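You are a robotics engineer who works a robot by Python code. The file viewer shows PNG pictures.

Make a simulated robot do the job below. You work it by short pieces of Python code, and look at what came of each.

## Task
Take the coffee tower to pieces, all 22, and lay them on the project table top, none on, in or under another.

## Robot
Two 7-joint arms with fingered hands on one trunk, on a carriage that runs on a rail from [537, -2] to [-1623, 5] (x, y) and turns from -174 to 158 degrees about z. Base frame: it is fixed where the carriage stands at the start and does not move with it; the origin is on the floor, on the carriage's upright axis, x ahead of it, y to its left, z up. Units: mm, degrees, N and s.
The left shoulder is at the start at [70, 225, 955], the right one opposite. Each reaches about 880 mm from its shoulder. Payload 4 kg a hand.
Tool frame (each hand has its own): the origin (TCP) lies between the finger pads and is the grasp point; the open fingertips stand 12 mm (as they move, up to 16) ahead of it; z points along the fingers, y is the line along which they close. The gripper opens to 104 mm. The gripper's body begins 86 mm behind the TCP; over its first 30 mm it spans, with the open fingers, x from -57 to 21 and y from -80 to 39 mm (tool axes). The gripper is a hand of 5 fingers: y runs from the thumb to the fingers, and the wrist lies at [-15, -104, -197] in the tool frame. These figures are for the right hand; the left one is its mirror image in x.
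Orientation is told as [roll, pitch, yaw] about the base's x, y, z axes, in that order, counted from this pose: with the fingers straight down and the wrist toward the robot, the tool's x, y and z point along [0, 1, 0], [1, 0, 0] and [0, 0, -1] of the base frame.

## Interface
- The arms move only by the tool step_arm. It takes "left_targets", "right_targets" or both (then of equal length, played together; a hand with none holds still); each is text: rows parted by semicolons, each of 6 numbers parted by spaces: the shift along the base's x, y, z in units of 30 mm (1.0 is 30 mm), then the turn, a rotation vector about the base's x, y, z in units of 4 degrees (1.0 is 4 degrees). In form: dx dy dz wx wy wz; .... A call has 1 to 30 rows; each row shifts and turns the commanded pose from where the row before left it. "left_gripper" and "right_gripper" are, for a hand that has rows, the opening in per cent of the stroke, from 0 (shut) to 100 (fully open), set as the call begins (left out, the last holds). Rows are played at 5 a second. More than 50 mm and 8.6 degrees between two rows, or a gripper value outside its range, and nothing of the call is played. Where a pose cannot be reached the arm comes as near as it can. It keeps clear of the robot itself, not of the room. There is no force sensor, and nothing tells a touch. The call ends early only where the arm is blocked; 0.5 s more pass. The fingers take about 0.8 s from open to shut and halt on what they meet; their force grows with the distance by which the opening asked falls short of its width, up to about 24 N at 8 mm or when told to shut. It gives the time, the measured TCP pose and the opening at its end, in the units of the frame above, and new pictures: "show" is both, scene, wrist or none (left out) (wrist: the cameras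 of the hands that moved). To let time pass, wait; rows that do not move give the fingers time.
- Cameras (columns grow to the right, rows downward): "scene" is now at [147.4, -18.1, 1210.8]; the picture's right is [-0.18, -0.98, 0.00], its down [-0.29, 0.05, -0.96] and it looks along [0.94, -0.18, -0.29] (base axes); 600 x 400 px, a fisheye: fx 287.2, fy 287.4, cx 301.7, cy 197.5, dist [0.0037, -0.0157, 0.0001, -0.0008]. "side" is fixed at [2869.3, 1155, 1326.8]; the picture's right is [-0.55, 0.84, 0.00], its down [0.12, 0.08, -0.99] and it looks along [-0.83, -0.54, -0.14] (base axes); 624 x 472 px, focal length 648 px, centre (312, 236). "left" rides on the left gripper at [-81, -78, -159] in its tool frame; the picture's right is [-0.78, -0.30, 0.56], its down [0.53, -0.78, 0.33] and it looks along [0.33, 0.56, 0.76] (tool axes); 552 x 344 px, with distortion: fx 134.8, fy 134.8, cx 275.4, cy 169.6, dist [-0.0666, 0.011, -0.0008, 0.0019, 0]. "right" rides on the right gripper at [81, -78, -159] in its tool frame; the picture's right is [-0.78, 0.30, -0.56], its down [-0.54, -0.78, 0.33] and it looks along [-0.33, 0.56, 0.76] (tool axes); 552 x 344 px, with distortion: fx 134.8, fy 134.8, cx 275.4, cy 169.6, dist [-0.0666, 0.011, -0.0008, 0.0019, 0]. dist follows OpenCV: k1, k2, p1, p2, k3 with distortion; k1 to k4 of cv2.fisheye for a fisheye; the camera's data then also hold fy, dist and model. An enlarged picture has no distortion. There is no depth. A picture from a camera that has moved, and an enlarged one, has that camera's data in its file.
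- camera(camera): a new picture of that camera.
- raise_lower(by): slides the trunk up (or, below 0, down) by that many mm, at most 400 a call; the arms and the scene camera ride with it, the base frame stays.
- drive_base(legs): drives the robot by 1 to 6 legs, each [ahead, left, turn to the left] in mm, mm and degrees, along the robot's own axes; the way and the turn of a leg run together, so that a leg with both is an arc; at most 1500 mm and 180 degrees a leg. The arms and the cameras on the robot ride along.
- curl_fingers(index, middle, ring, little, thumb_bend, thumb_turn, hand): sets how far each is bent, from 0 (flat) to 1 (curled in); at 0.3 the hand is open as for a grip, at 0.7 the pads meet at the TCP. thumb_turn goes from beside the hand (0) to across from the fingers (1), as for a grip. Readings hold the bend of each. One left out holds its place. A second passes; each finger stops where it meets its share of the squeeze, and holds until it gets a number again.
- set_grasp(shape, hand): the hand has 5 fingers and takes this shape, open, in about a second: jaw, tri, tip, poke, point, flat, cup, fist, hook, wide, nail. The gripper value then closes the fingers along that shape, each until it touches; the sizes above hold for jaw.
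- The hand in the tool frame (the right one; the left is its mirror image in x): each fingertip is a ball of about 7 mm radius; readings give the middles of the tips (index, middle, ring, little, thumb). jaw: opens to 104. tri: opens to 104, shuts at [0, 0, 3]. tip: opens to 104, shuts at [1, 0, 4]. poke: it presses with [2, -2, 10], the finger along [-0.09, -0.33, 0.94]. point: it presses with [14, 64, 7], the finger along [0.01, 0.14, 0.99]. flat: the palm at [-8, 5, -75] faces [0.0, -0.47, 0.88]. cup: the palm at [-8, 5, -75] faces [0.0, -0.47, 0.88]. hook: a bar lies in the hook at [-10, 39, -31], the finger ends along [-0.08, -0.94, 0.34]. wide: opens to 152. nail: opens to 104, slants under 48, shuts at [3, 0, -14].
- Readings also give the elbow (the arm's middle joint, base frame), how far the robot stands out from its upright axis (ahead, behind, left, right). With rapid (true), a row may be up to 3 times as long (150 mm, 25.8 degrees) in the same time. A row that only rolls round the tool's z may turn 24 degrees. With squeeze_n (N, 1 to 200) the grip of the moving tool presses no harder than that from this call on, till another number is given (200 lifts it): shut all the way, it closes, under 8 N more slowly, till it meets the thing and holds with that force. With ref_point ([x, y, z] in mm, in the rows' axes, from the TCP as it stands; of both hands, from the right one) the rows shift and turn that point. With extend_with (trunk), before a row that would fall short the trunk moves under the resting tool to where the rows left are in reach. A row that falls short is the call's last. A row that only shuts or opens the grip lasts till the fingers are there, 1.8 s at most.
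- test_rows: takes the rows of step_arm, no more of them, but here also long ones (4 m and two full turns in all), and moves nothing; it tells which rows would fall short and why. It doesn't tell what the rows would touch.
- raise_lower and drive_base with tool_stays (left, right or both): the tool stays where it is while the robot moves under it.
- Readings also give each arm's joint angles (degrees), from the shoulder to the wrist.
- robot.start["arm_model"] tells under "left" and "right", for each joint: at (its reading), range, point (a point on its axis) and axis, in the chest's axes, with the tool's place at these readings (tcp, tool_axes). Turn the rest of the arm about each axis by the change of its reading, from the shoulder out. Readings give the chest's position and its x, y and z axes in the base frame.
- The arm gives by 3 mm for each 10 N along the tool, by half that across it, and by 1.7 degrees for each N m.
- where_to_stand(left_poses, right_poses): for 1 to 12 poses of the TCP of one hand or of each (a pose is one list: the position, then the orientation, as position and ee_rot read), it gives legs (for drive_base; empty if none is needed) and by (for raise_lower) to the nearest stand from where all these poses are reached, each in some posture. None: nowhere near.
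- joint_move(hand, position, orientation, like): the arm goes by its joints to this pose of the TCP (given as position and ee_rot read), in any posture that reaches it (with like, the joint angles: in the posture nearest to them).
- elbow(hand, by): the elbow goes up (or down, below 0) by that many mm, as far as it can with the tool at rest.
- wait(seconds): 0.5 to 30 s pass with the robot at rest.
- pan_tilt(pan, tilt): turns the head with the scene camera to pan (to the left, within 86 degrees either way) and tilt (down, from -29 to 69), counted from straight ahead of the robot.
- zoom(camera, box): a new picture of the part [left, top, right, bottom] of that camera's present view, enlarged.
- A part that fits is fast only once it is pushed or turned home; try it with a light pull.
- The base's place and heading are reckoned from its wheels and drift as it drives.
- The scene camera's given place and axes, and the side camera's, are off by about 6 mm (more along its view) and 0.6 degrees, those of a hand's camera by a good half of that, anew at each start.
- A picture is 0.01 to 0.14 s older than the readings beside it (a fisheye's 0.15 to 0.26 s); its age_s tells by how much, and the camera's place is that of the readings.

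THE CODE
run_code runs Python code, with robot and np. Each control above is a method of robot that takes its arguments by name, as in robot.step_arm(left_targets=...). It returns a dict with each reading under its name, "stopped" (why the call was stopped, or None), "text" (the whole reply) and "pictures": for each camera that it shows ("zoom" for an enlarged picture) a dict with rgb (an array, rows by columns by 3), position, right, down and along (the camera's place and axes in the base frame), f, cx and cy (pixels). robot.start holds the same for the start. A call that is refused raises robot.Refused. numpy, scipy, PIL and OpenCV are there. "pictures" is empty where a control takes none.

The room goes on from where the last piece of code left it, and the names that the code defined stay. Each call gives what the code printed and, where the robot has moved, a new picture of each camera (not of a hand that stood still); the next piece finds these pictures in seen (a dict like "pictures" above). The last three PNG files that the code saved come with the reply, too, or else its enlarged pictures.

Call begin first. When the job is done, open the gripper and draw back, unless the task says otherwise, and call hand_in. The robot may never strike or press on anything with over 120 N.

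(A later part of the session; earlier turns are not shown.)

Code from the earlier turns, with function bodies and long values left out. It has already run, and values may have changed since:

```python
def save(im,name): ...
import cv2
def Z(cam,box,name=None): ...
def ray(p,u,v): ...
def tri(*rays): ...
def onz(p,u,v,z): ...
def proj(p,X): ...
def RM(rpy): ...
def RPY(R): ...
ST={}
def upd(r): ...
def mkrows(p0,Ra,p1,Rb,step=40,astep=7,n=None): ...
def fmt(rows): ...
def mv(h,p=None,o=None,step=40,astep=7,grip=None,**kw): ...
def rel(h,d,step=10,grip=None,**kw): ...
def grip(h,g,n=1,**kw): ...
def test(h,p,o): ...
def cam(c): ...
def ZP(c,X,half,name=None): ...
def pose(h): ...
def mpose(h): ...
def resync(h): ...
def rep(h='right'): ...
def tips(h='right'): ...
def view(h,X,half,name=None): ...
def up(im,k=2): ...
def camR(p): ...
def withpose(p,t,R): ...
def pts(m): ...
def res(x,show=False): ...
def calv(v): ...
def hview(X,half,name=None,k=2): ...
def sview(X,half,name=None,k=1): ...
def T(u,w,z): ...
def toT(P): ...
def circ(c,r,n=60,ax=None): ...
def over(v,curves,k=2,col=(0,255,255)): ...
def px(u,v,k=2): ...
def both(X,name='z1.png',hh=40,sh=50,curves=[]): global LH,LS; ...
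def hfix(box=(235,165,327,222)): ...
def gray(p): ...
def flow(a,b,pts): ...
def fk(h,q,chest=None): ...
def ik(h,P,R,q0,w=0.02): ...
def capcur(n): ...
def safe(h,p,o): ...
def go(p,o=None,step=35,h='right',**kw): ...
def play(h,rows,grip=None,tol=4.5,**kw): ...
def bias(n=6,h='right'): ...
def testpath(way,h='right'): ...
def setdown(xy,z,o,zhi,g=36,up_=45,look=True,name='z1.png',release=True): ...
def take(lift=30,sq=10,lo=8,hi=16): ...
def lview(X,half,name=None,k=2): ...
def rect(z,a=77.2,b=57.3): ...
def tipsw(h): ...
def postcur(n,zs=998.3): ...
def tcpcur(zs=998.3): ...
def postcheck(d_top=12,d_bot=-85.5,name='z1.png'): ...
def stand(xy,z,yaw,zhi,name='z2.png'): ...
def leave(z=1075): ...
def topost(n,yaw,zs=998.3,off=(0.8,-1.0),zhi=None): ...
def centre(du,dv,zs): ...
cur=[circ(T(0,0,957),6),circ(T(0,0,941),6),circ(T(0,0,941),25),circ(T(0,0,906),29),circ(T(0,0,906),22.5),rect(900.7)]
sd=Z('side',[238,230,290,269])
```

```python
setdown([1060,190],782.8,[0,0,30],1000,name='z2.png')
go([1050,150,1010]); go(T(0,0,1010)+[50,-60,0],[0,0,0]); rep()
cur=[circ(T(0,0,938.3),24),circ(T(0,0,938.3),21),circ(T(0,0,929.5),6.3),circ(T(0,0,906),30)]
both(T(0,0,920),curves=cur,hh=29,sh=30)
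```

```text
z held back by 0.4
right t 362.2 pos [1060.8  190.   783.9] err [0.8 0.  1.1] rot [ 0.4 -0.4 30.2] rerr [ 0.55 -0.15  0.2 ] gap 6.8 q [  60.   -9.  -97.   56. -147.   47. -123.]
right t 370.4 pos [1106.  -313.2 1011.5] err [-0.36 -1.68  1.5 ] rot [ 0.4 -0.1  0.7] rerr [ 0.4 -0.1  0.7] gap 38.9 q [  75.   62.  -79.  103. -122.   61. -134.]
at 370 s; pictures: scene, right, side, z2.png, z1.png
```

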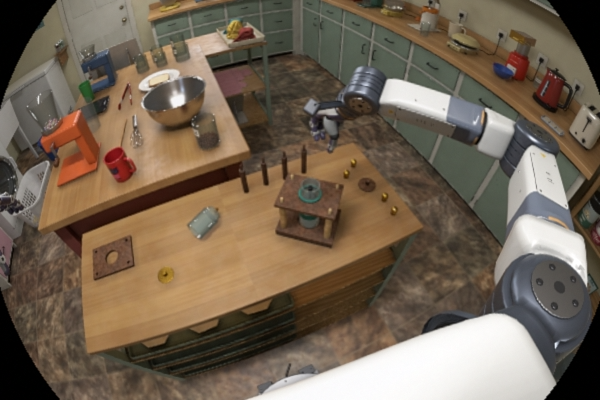

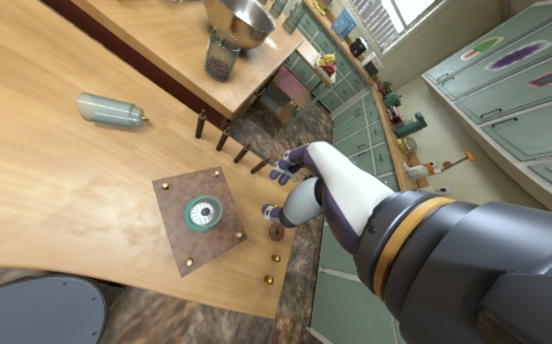

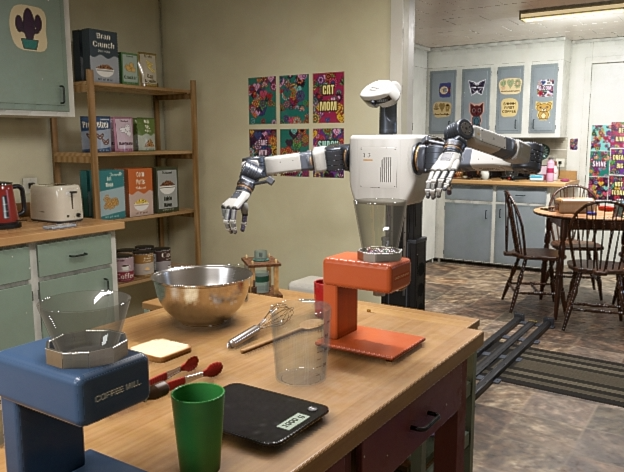

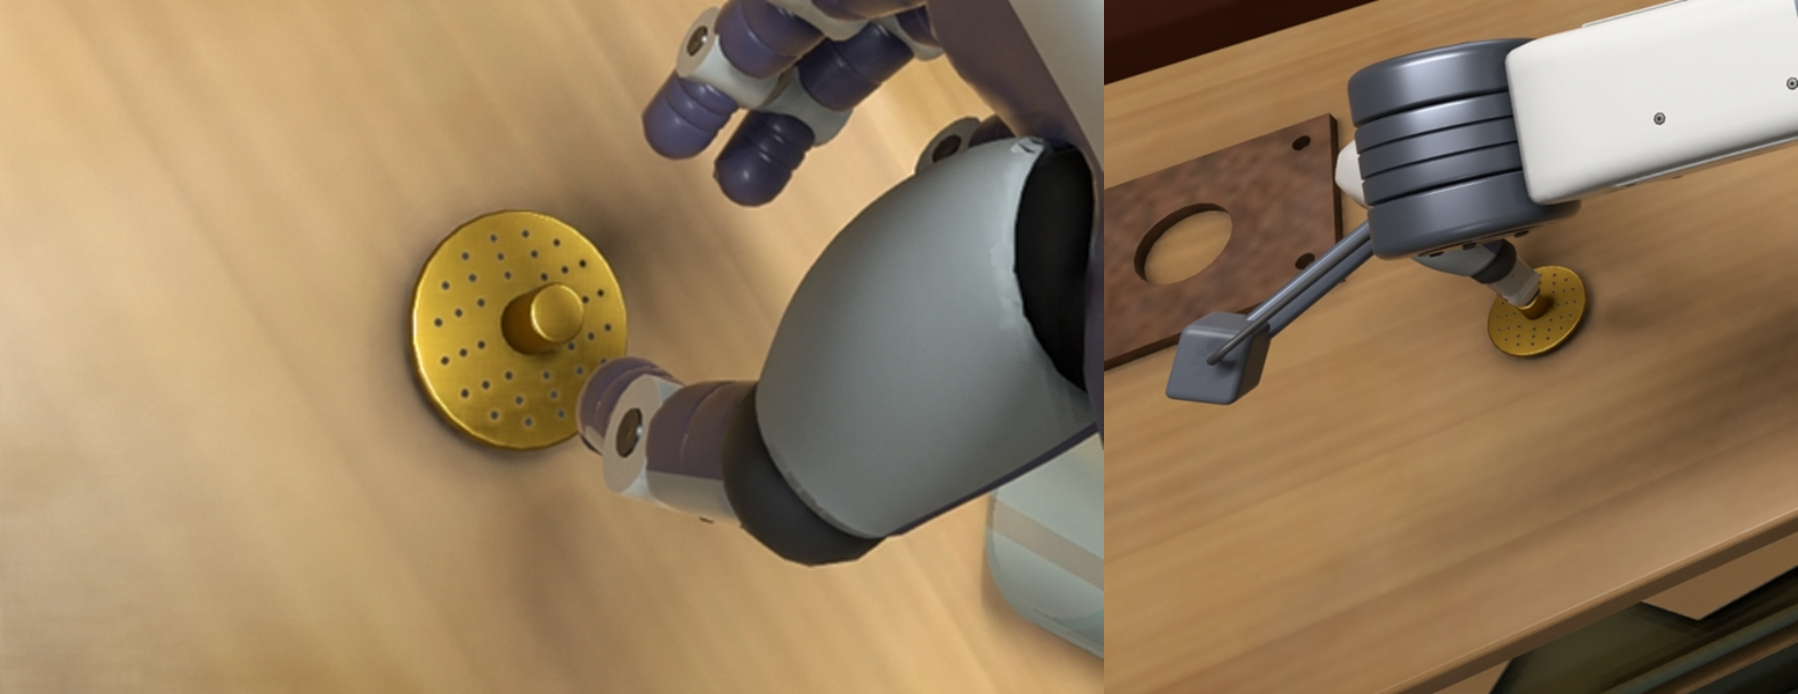

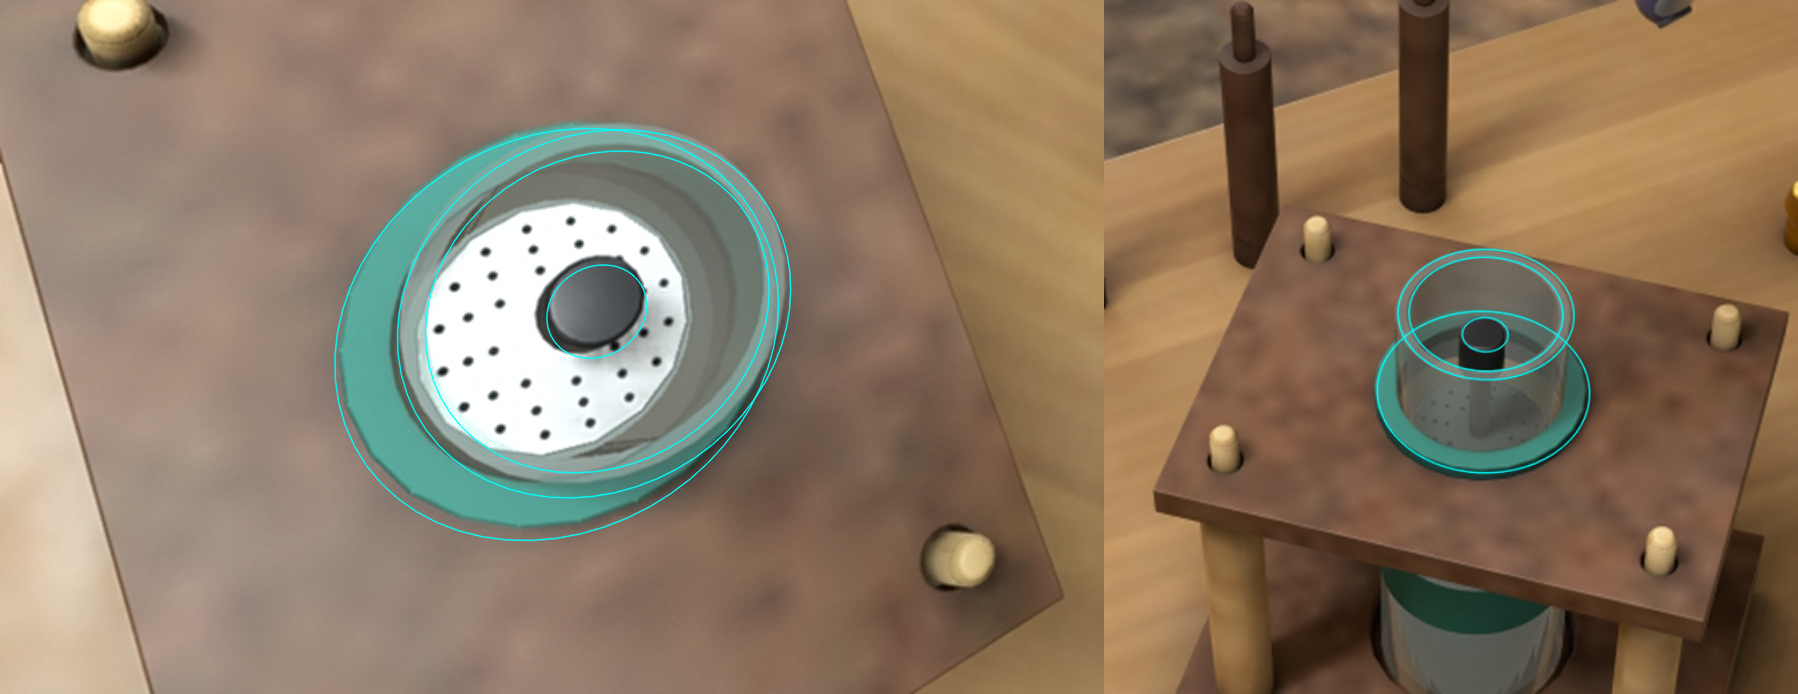

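```python
go(T(0,0,1000),[0,0,-45]); upd(robot.set_grasp(shape='tip',hand='right'))
go(T(0,0,962),[0,0,-52],step=10,grip=12); grip('right',12,2); rep(); tips()
sd=Z('side',[238,230,290,269]); save(up(sd['rgb']),'z2.png')
both(T(0,0,945),hh=29,sh=30)
```

```text
right t 375.3 pos [1056.3 -251.9  964.2] err [-0.06 -0.38  2.2 ] rot [  0.2  -0.3 -52. ] rerr [-0.11 -0.34  0.  ] gap 12.6 q [  72.   45.  -83.  108. -139.  103.  -69.]
   tip 12.6 [[0.4, 12.7, 4.0], [-9.5, -3.8, -47.6], [-24.9, -6.7, -55.1], [-36.9, -7.5, -62.3], [-0.2, -14.1, 4.1]] [0.65, 0.93, 0.95, 0.96, 0.65, 1.0]
at 375 s; pictures: scene, right, side, z2.png, z1.png
```

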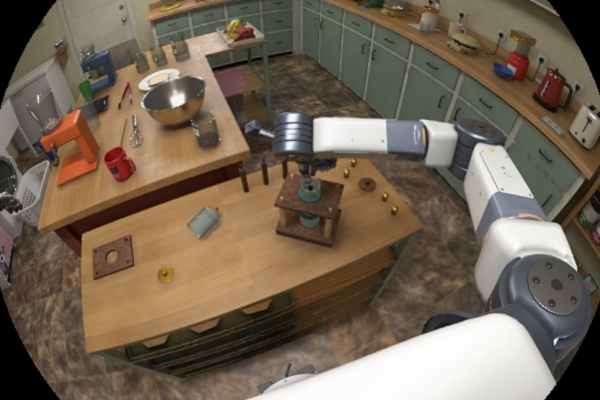

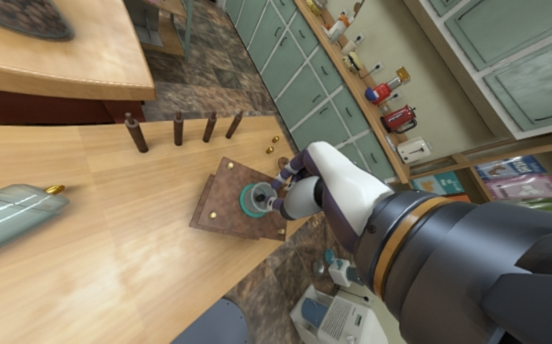

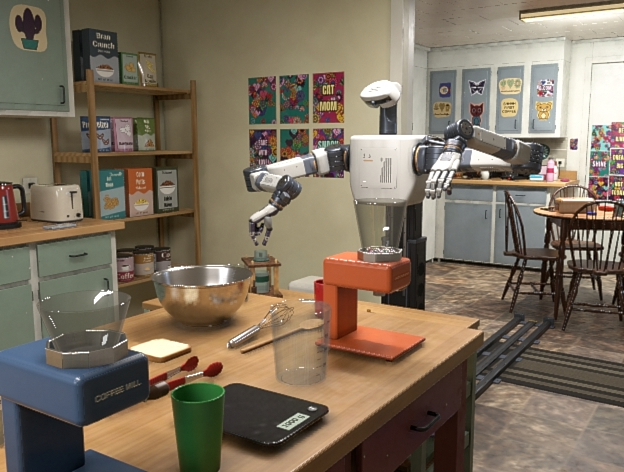

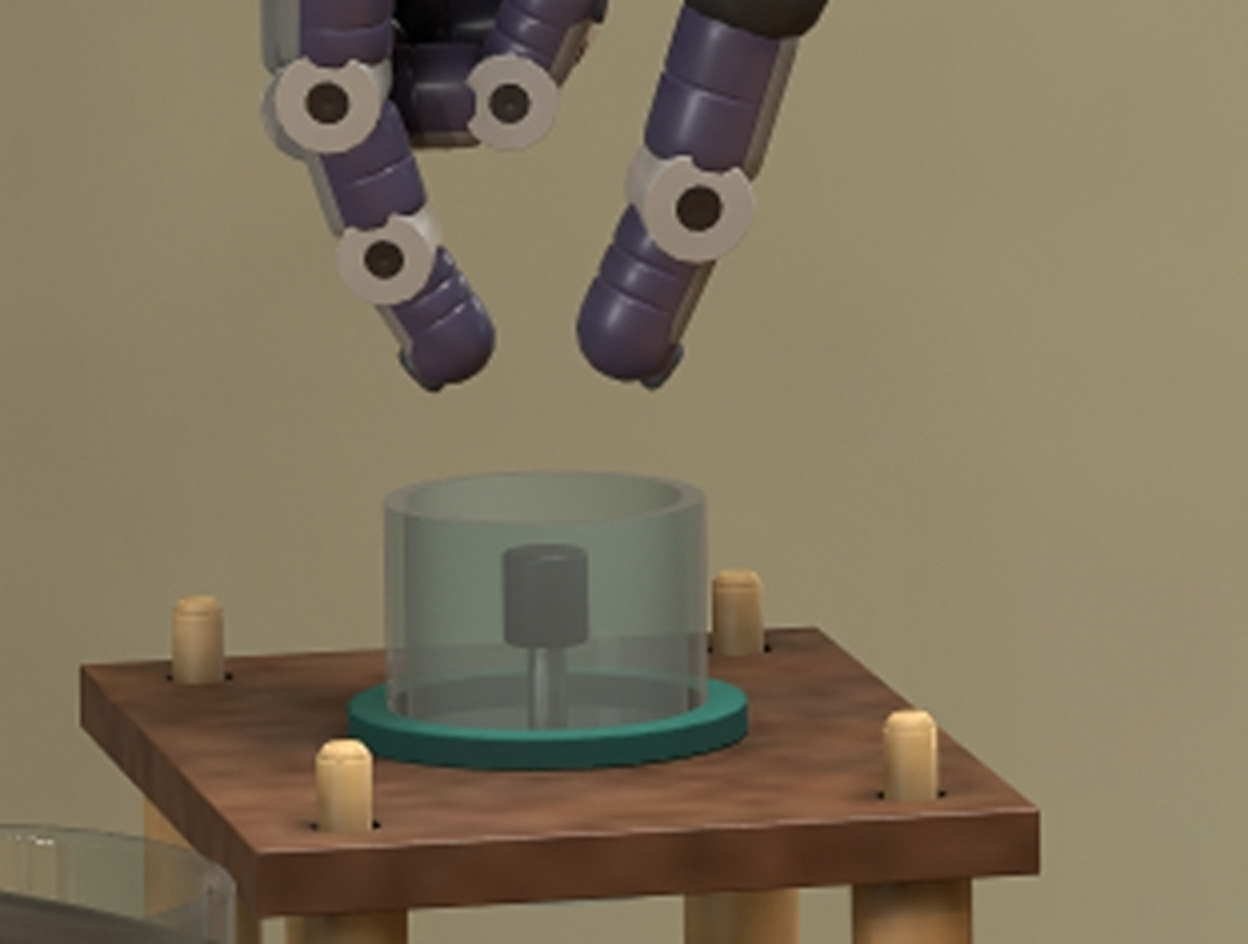

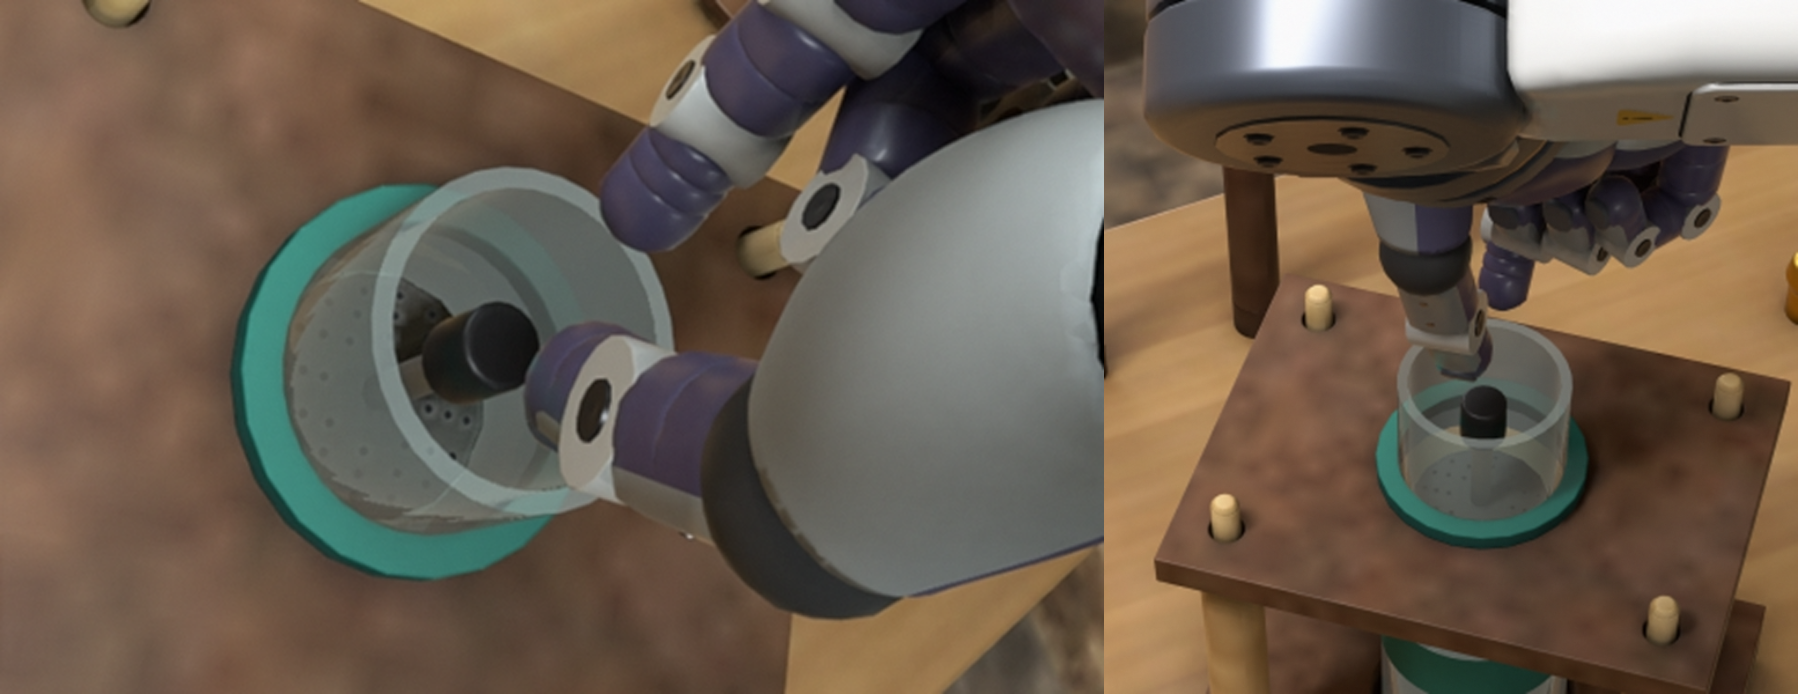

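```python
go(T(0,0,1050),step=20); go([1040,-520,1080],[0,0,-15]); upd(robot.set_grasp(shape='tri',hand='right'))
upd(robot.set_grasp(shape='tri',hand='left')); tips('left')
for yaw in (-80,-90,-100):
    o=[78,0,yaw]; zt=RM(o)[:,2]; G=T(0,0,925)-3*zt
    for ye in (0,-20):
        print(yaw,ye,testpath([([980,50,1080],[20,0,-30]),(G-70*zt+[0,0,70],o),(G-70*zt,None),(G,None),(G+[0,0,80],None),([1030,-10,1000],[78,0,-60]),([1030,-10,900],[30,0,ye]),([1030,-10,800],[-10,0,ye]),([1030,-10,790],[-65,0,ye])],'left')[:170])
    q,e=ik('left',G,RM(o),np.array([80,0,-90,80,40,-50,20.])); print('    ',q.round(),e.round(1),fk('left',q)[2][[3,5]].round().tolist())
```

```text
tri 101.5 [[-8.3, 59.4, 2.3], [8.9, 60.2, 3.1], [25.2, -5.7, -50.5], [36.9, -8.0, -55.6], [-0.2, -60.1, 1.2]] [0.3, 0.3, 0.92, 0.92, 0.28, 0.98]
-80 0 every row is in reach
-80 -20 every row is in reach
     [  69.  -18. -120.   71.  -13.  -68.   33.] 0.0 [[866.0, 100.0, 1133.0], [848.0, -182.0, 981.0]]
-90 0 every row is in reach
-90 -20 every row is in reach
     [  68.  -11. -117.   76.  -22.  -58.   32.] 0.0 [[876.0, 139.0, 1125.0], [864.0, -147.0, 981.0]]
-100 0 every row is in reach
-100 -20 every row is in reach
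     [  65.   -4. -111.   79.  -31.  -44.   29.] 0.0 [[877.0, 179.0, 1107.0], [885.0, -115.0, 981.0]]
at 381 s; pictures: scene, right, left, side
```

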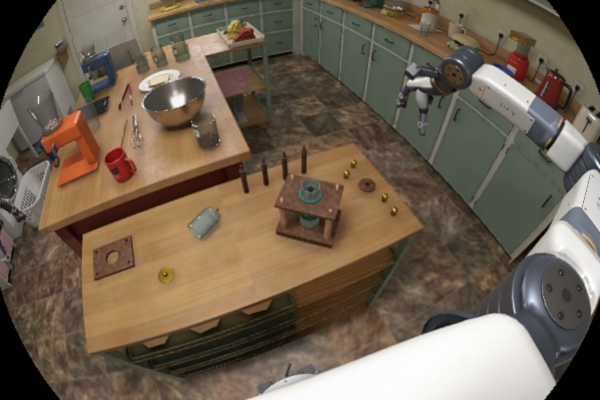

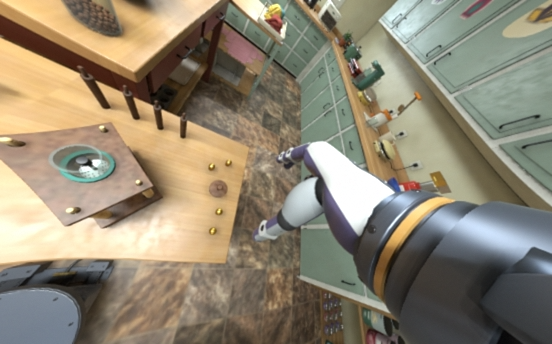

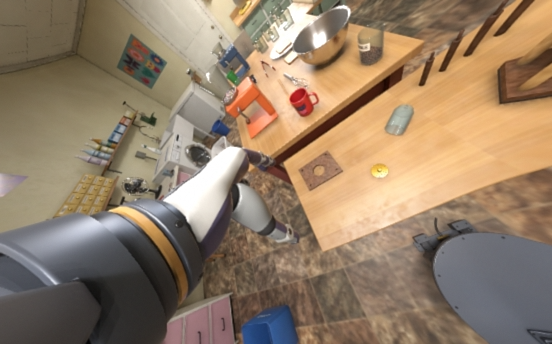

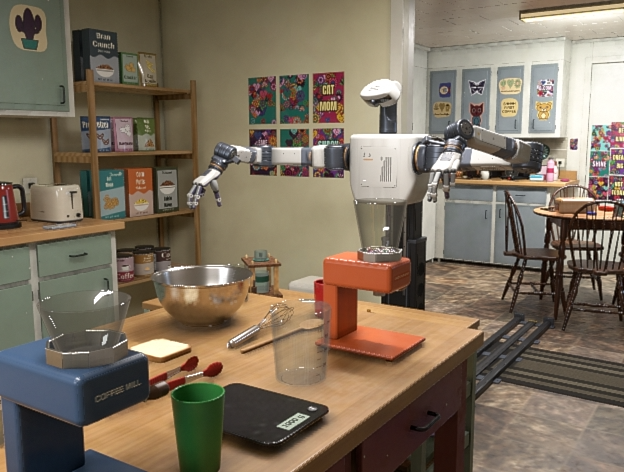

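```python
OC=[78,0,-95]; zt=RM(OC)[:,2]; G=T(0,0,925.5)-3*zt+[0.7,-0.5,0]
go([980,50,1080],[20,0,-30],h='left',grip=70); go(G-70*zt+[0,0,70],OC,h='left'); rep('left')
go(G-40*zt+[0,0,20],h='left',step=15); go(G+[0,0,10],h='left',step=8); rep('left'); print(bias(5,'left')); tips('left')
CC=[circ(T(0,0,938.3),24),circ(T(0,0,906),29)]
both(T(0,0,920),curves=CC+tipsw('left'),hh=40,sh=45)
sd=Z('side',[235,225,305,278]); save(up(sd['rgb']),'z2.png')
lview(T(0,0,920),45,'z3.png')
```

```text
left t 389.1 pos [ 986.2 -246.1 1011.7] err [ 0.27 -0.31  1.02] rot [ 78.3   0.4 -94.8] rerr [ 0.37 -0.33  0.2 ] gap 74.3 q [  80.   -9. -115.   99.  -12.  -68.   26.]
left t 392.1 pos [1053.7 -252.3  937.9] err [-0.44 -0.54  1.78] rot [ 78.2   0.2 -95. ] rerr [ 0.18 -0.22 -0.  ] gap 74.3 q [ 53.  -4. -95.  79. -31. -44.   9.]
(array([0.07, 0.24, 1.07]), array([ 0.22, -0.1 ,  0.04]))
   tri 74.3 [[-8.3, 42.9, 3.1], [8.2, 43.2, 3.7], [24.8, -7.0, -55.7], [36.7, -8.7, -62.4], [0.7, -44.2, 3.2]] [0.43, 0.42, 0.95, 0.96, 0.4, 0.99]
at 394 s; pictures: scene, left, side, z1.png, z2.png, z3.png
```

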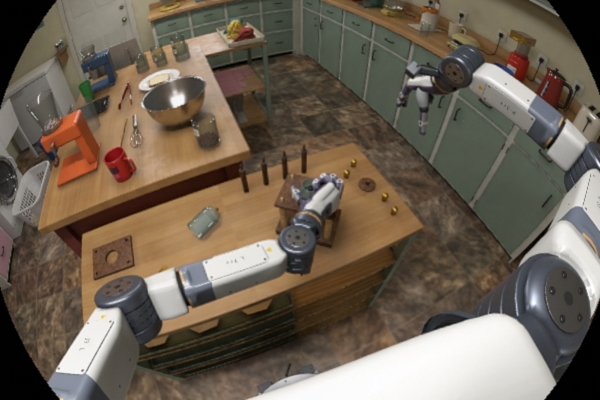

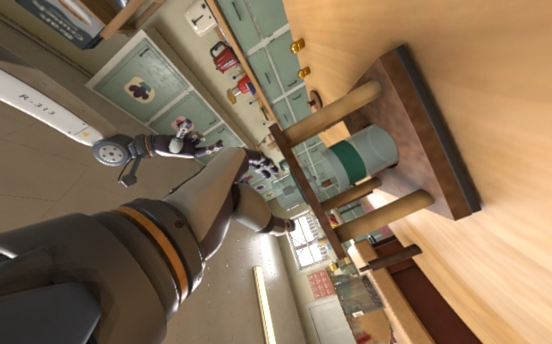

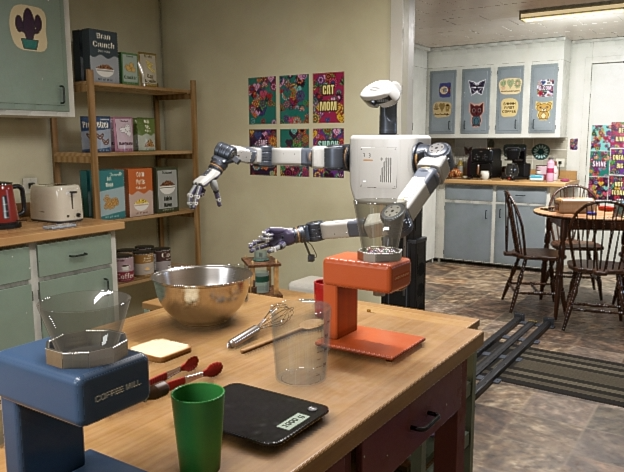

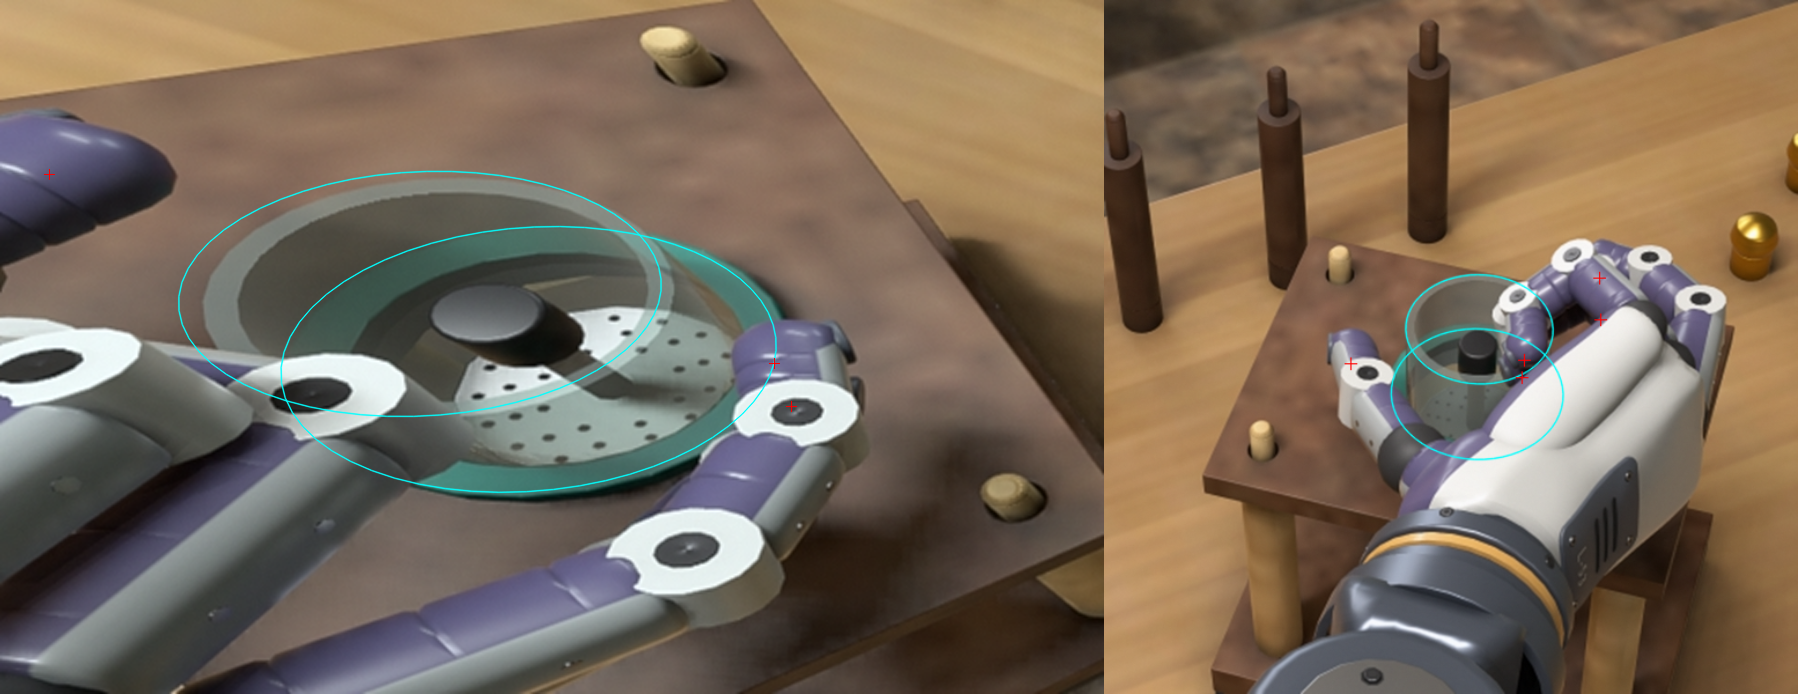

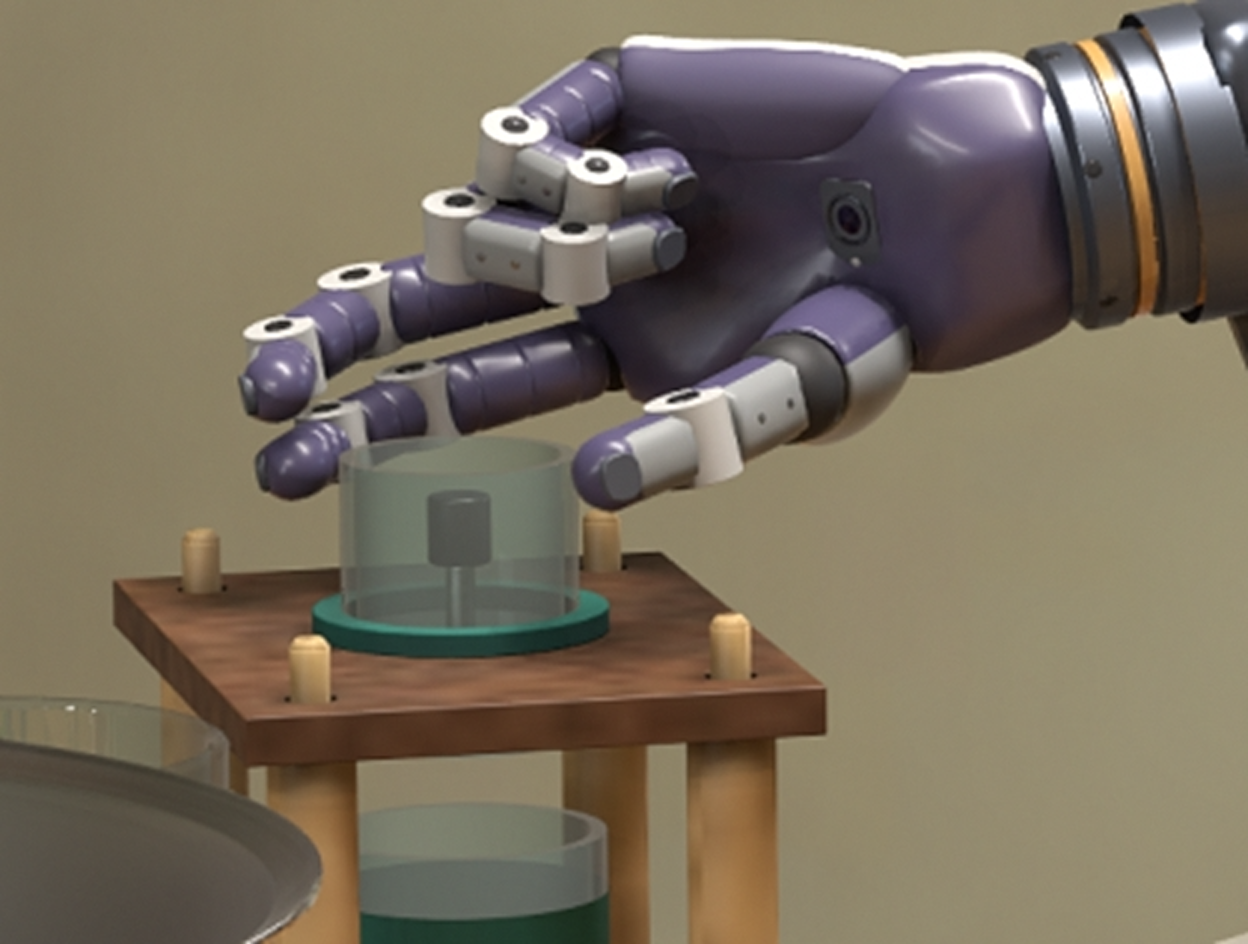

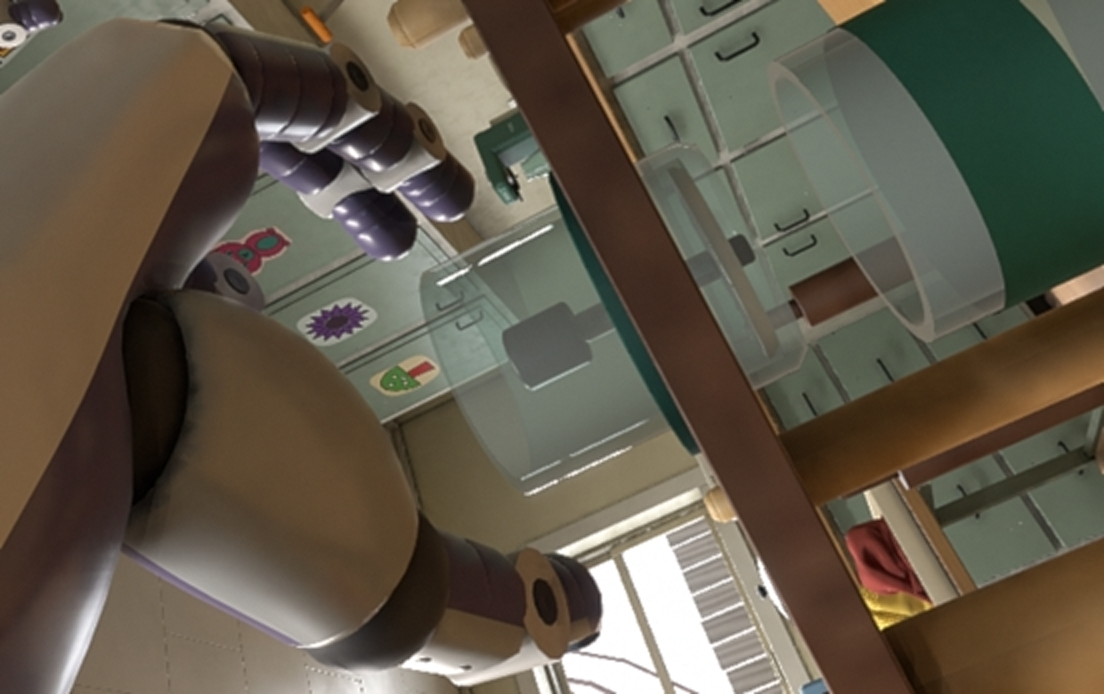

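```python
mv('left',G+[0,0,-2.3],step=3,grip=60); rep('left')
grip('left',0,2,squeeze_n=16); rep('left'); tips('left')
rel('left',[0,0,6],step=2); 
sd=Z('side',[235,225,305,278]); A=sd['rgb']
rel('left',[0,0,34],step=4); rep('left'); tips('left')
sd=Z('side',[235,225,305,278]); save(np.hstack([A,sd['rgb']]),'z2.png')
both(T(0,0,940),hh=45,sh=45)
lview(T(0,0,945),45,'z3.png')
```

```text
left t 397.6 pos [1054.4 -251.   925. ] err [0.26 0.76 1.18] rot [ 78.2   0.2 -95. ] rerr [ 0.18 -0.22 -0.  ] gap 63.5 q [ 52.  -4. -95.  77. -33. -43.  10.]
left t 399.1 pos [1054.4 -251.1  925.2] err [0.26 0.66 1.38] rot [ 78.2   0.1 -95. ] rerr [ 0.08 -0.21 -0.  ] gap 40.7 q [ 52.  -4. -95.  78. -33. -43.  10.]
   tri 40.7 [[-9.0, 27.4, 4.0], [9.0, 25.4, 2.8], [25.2, -7.3, -59.7], [36.4, -7.7, -66.0], [-1.3, -30.0, 3.0]] [0.55, 0.55, 0.98, 0.99, 0.55, 1.0]
left t 402.3 pos [1055.5 -253.   964.2] err [ 1.36 -1.24  0.38] rot [ 78.2   0.2 -95. ] rerr [ 0.18 -0.22 -0.  ] gap 40.1 q [ 55.  -3. -93.  83. -26. -46.   5.]
   tri 40.1 [[-9.0, 27.4, 4.0], [9.0, 25.4, 2.8], [24.5, -5.3, -64.9], [37.2, -6.1, -69.9], [-1.3, -30.0, 3.0]] [0.55, 0.56, 1.0, 1.0, 0.55, 1.0]
at 404 s; pictures: scene, left, side, z2.png, z1.png, z3.png
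```

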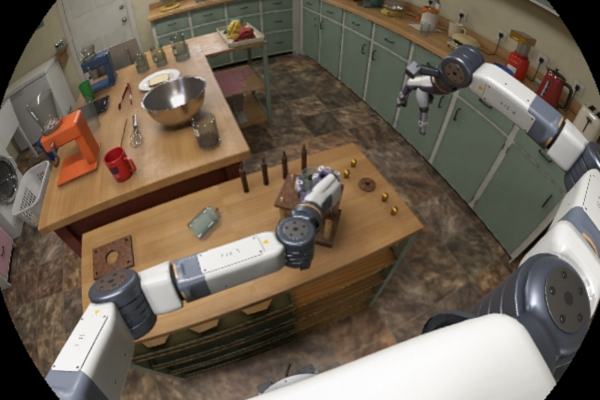

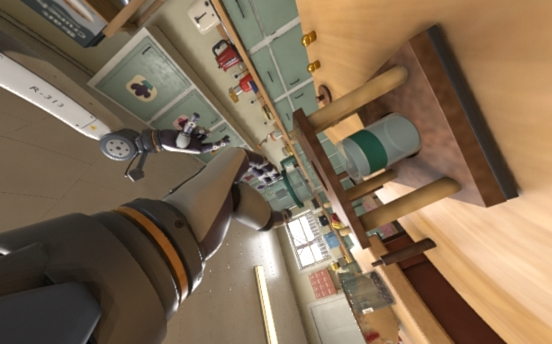

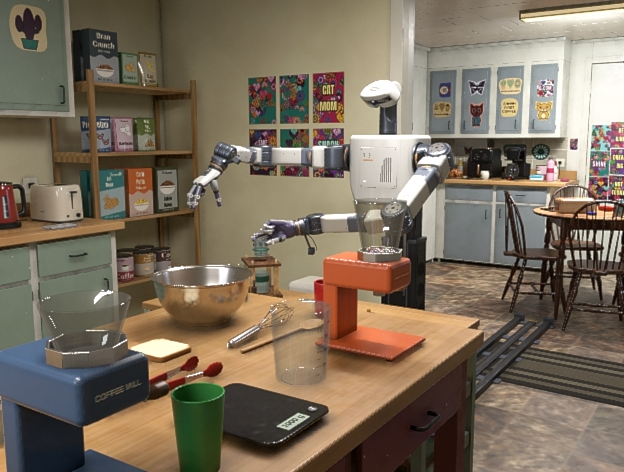

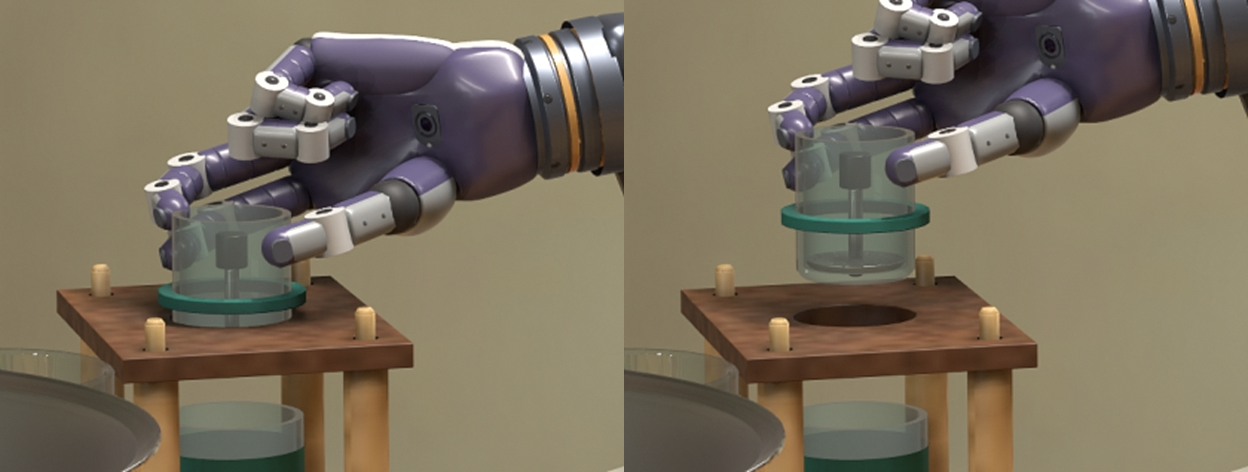

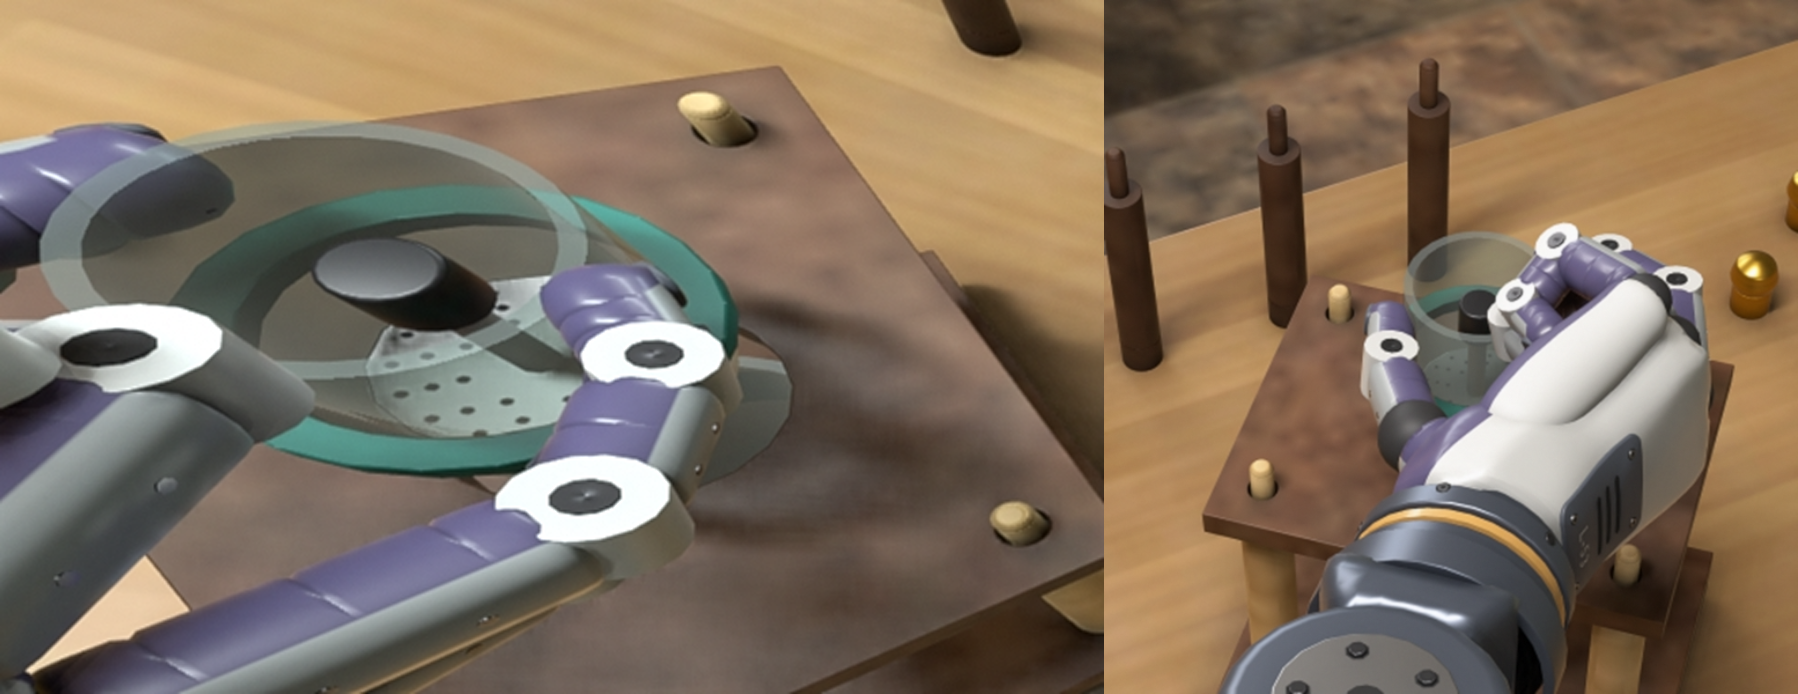

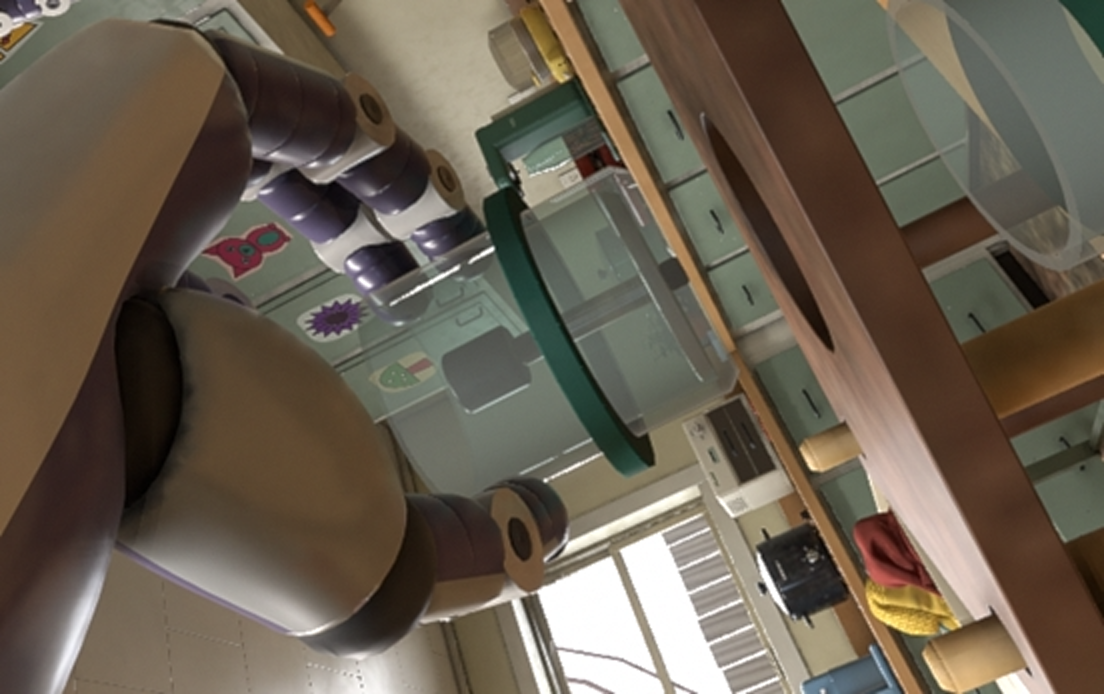

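```python
P,_=pose('left')
go(P+[0,0,50],h='left',step=15); go([1030,-20,1010],[78,0,-60],h='left',step=25); go([1030,-10,930],[60,0,-10],h='left',step=25); rep('left')
go([1030,-10,860],[10,0,0],h='left',step=20,astep=5); go([1030,-10,803],[-5,0,0],h='left',step=10,astep=3); rep('left'); tips('left')
def lboth(X,name='z1.png',hh=45,sh=30):
    A=up(lview(X,hh)['rgb']); B=sview(X,sh)['rgb']; B=cv2.resize(B,(int(B.shape[1]*A.shape[0]/B.shape[0]),A.shape[0])); save(np.hstack([A,B]),name)
lboth([1030,-10,795])
```

```text
left t 412.2 pos [1031.7   -9.6  932.4] err [1.7 0.4 2.4] rot [ 60.2   0.3 -10. ] rerr [ 0.25  0.26 -0.  ] gap 39.5 q [  43.   -9.  -73.   77.  -29. -115.   21.]
left t 416.4 pos [1030.1  -10.8  804.6] err [ 0.1 -0.8  1.6] rot [-4.6  0.2  0.1] rerr [0.4 0.2 0.1] gap 39.9 q [ 28.  12. -55.  94.   1. -76.  59.]
   tri 39.9 [[-8.1, 25.6, 4.5], [7.5, 26.4, 2.8], [24.8, -4.2, -65.3], [37.2, -6.1, -69.9], [-0.2, -29.9, 3.3]] [0.55, 0.56, 1.0, 1.0, 0.55, 1.0]
at 416 s; pictures: scene, left, side, z1.png
```

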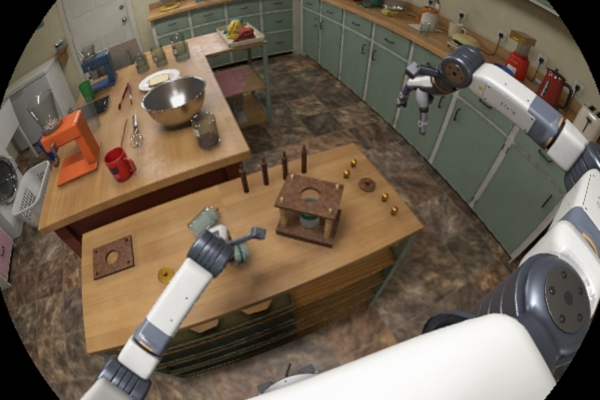

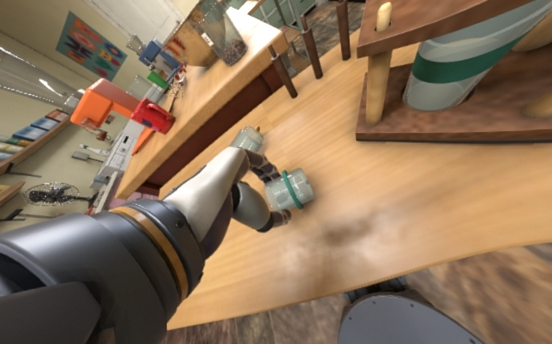

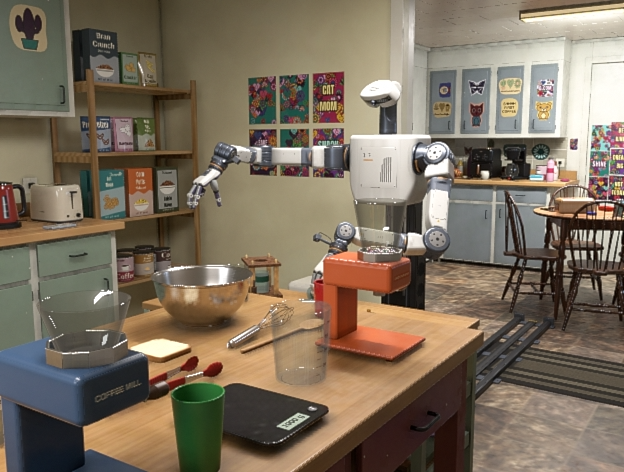

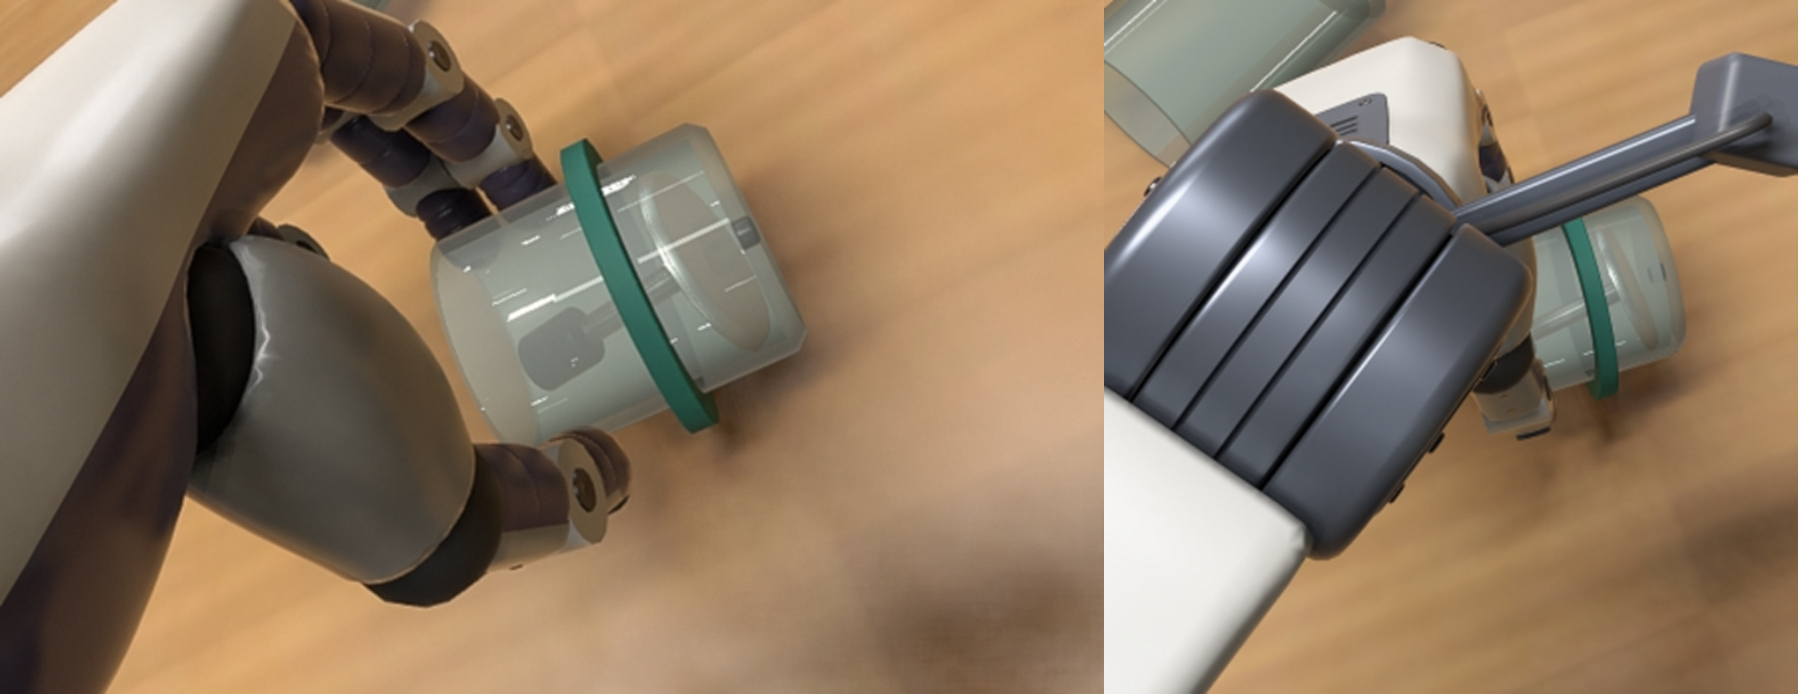

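```python
fr=[]
def lfix(): return Z('left',(225,155,353,235))['rgb']
for roll,z in [(-25,796),(-38,795),(-50,794.5),(-61,794)]:
    go([1030,-10,z],[roll,0,0],h='left',step=3,astep=2.5); upd(robot.wait(seconds=0.5)); fr.append(lfix()); rep('left'); print(ST['left_elbow'])
save(np.vstack([np.hstack(fr[:2]),np.hstack(fr[2:])]),'z2.png')
lboth([1030,-10,785])
```

```text
left t 421.1 pos [1030.    -8.1  797.7] err [-0.   1.9  1.7] rot [-24.7   0.2  -0.3] rerr [ 0.3  0.2 -0.3] gap 39.9 q [ 21.  18. -48.  96.  13. -55.  60.]
[701.9, 319.1, 952.7]
left t 423.3 pos [1029.1  -10.1  795.3] err [-0.9 -0.1  0.3] rot [-37.9   0.   -0.4] rerr [ 0.1 -0.  -0.4] gap 39.1 q [ 18.  22. -45.  94.  24. -40.  58.]
[686.3, 338.0, 952.1]
left t 425.3 pos [1030.1  -10.   793.9] err [ 0.1  0.  -0.6] rot [-50.   -0.1  -0.5] rerr [-0.  -0.1 -0.5] gap 39.4 q [ 19.  26. -48.  89.  38. -25.  55.]
[687.1, 357.5, 961.3]
left t 427.4 pos [1031.    -8.2  793.8] err [ 1.   1.8 -0.2] rot [-60.9   0.   -0.4] rerr [ 0.1 -0.  -0.4] gap 39.4 q [ 26.  31. -63.  83.  61.  -6.  49.]
[716.8, 384.8, 989.0]
at 428 s; pictures: scene, left, side, z2.png, z1.png
```

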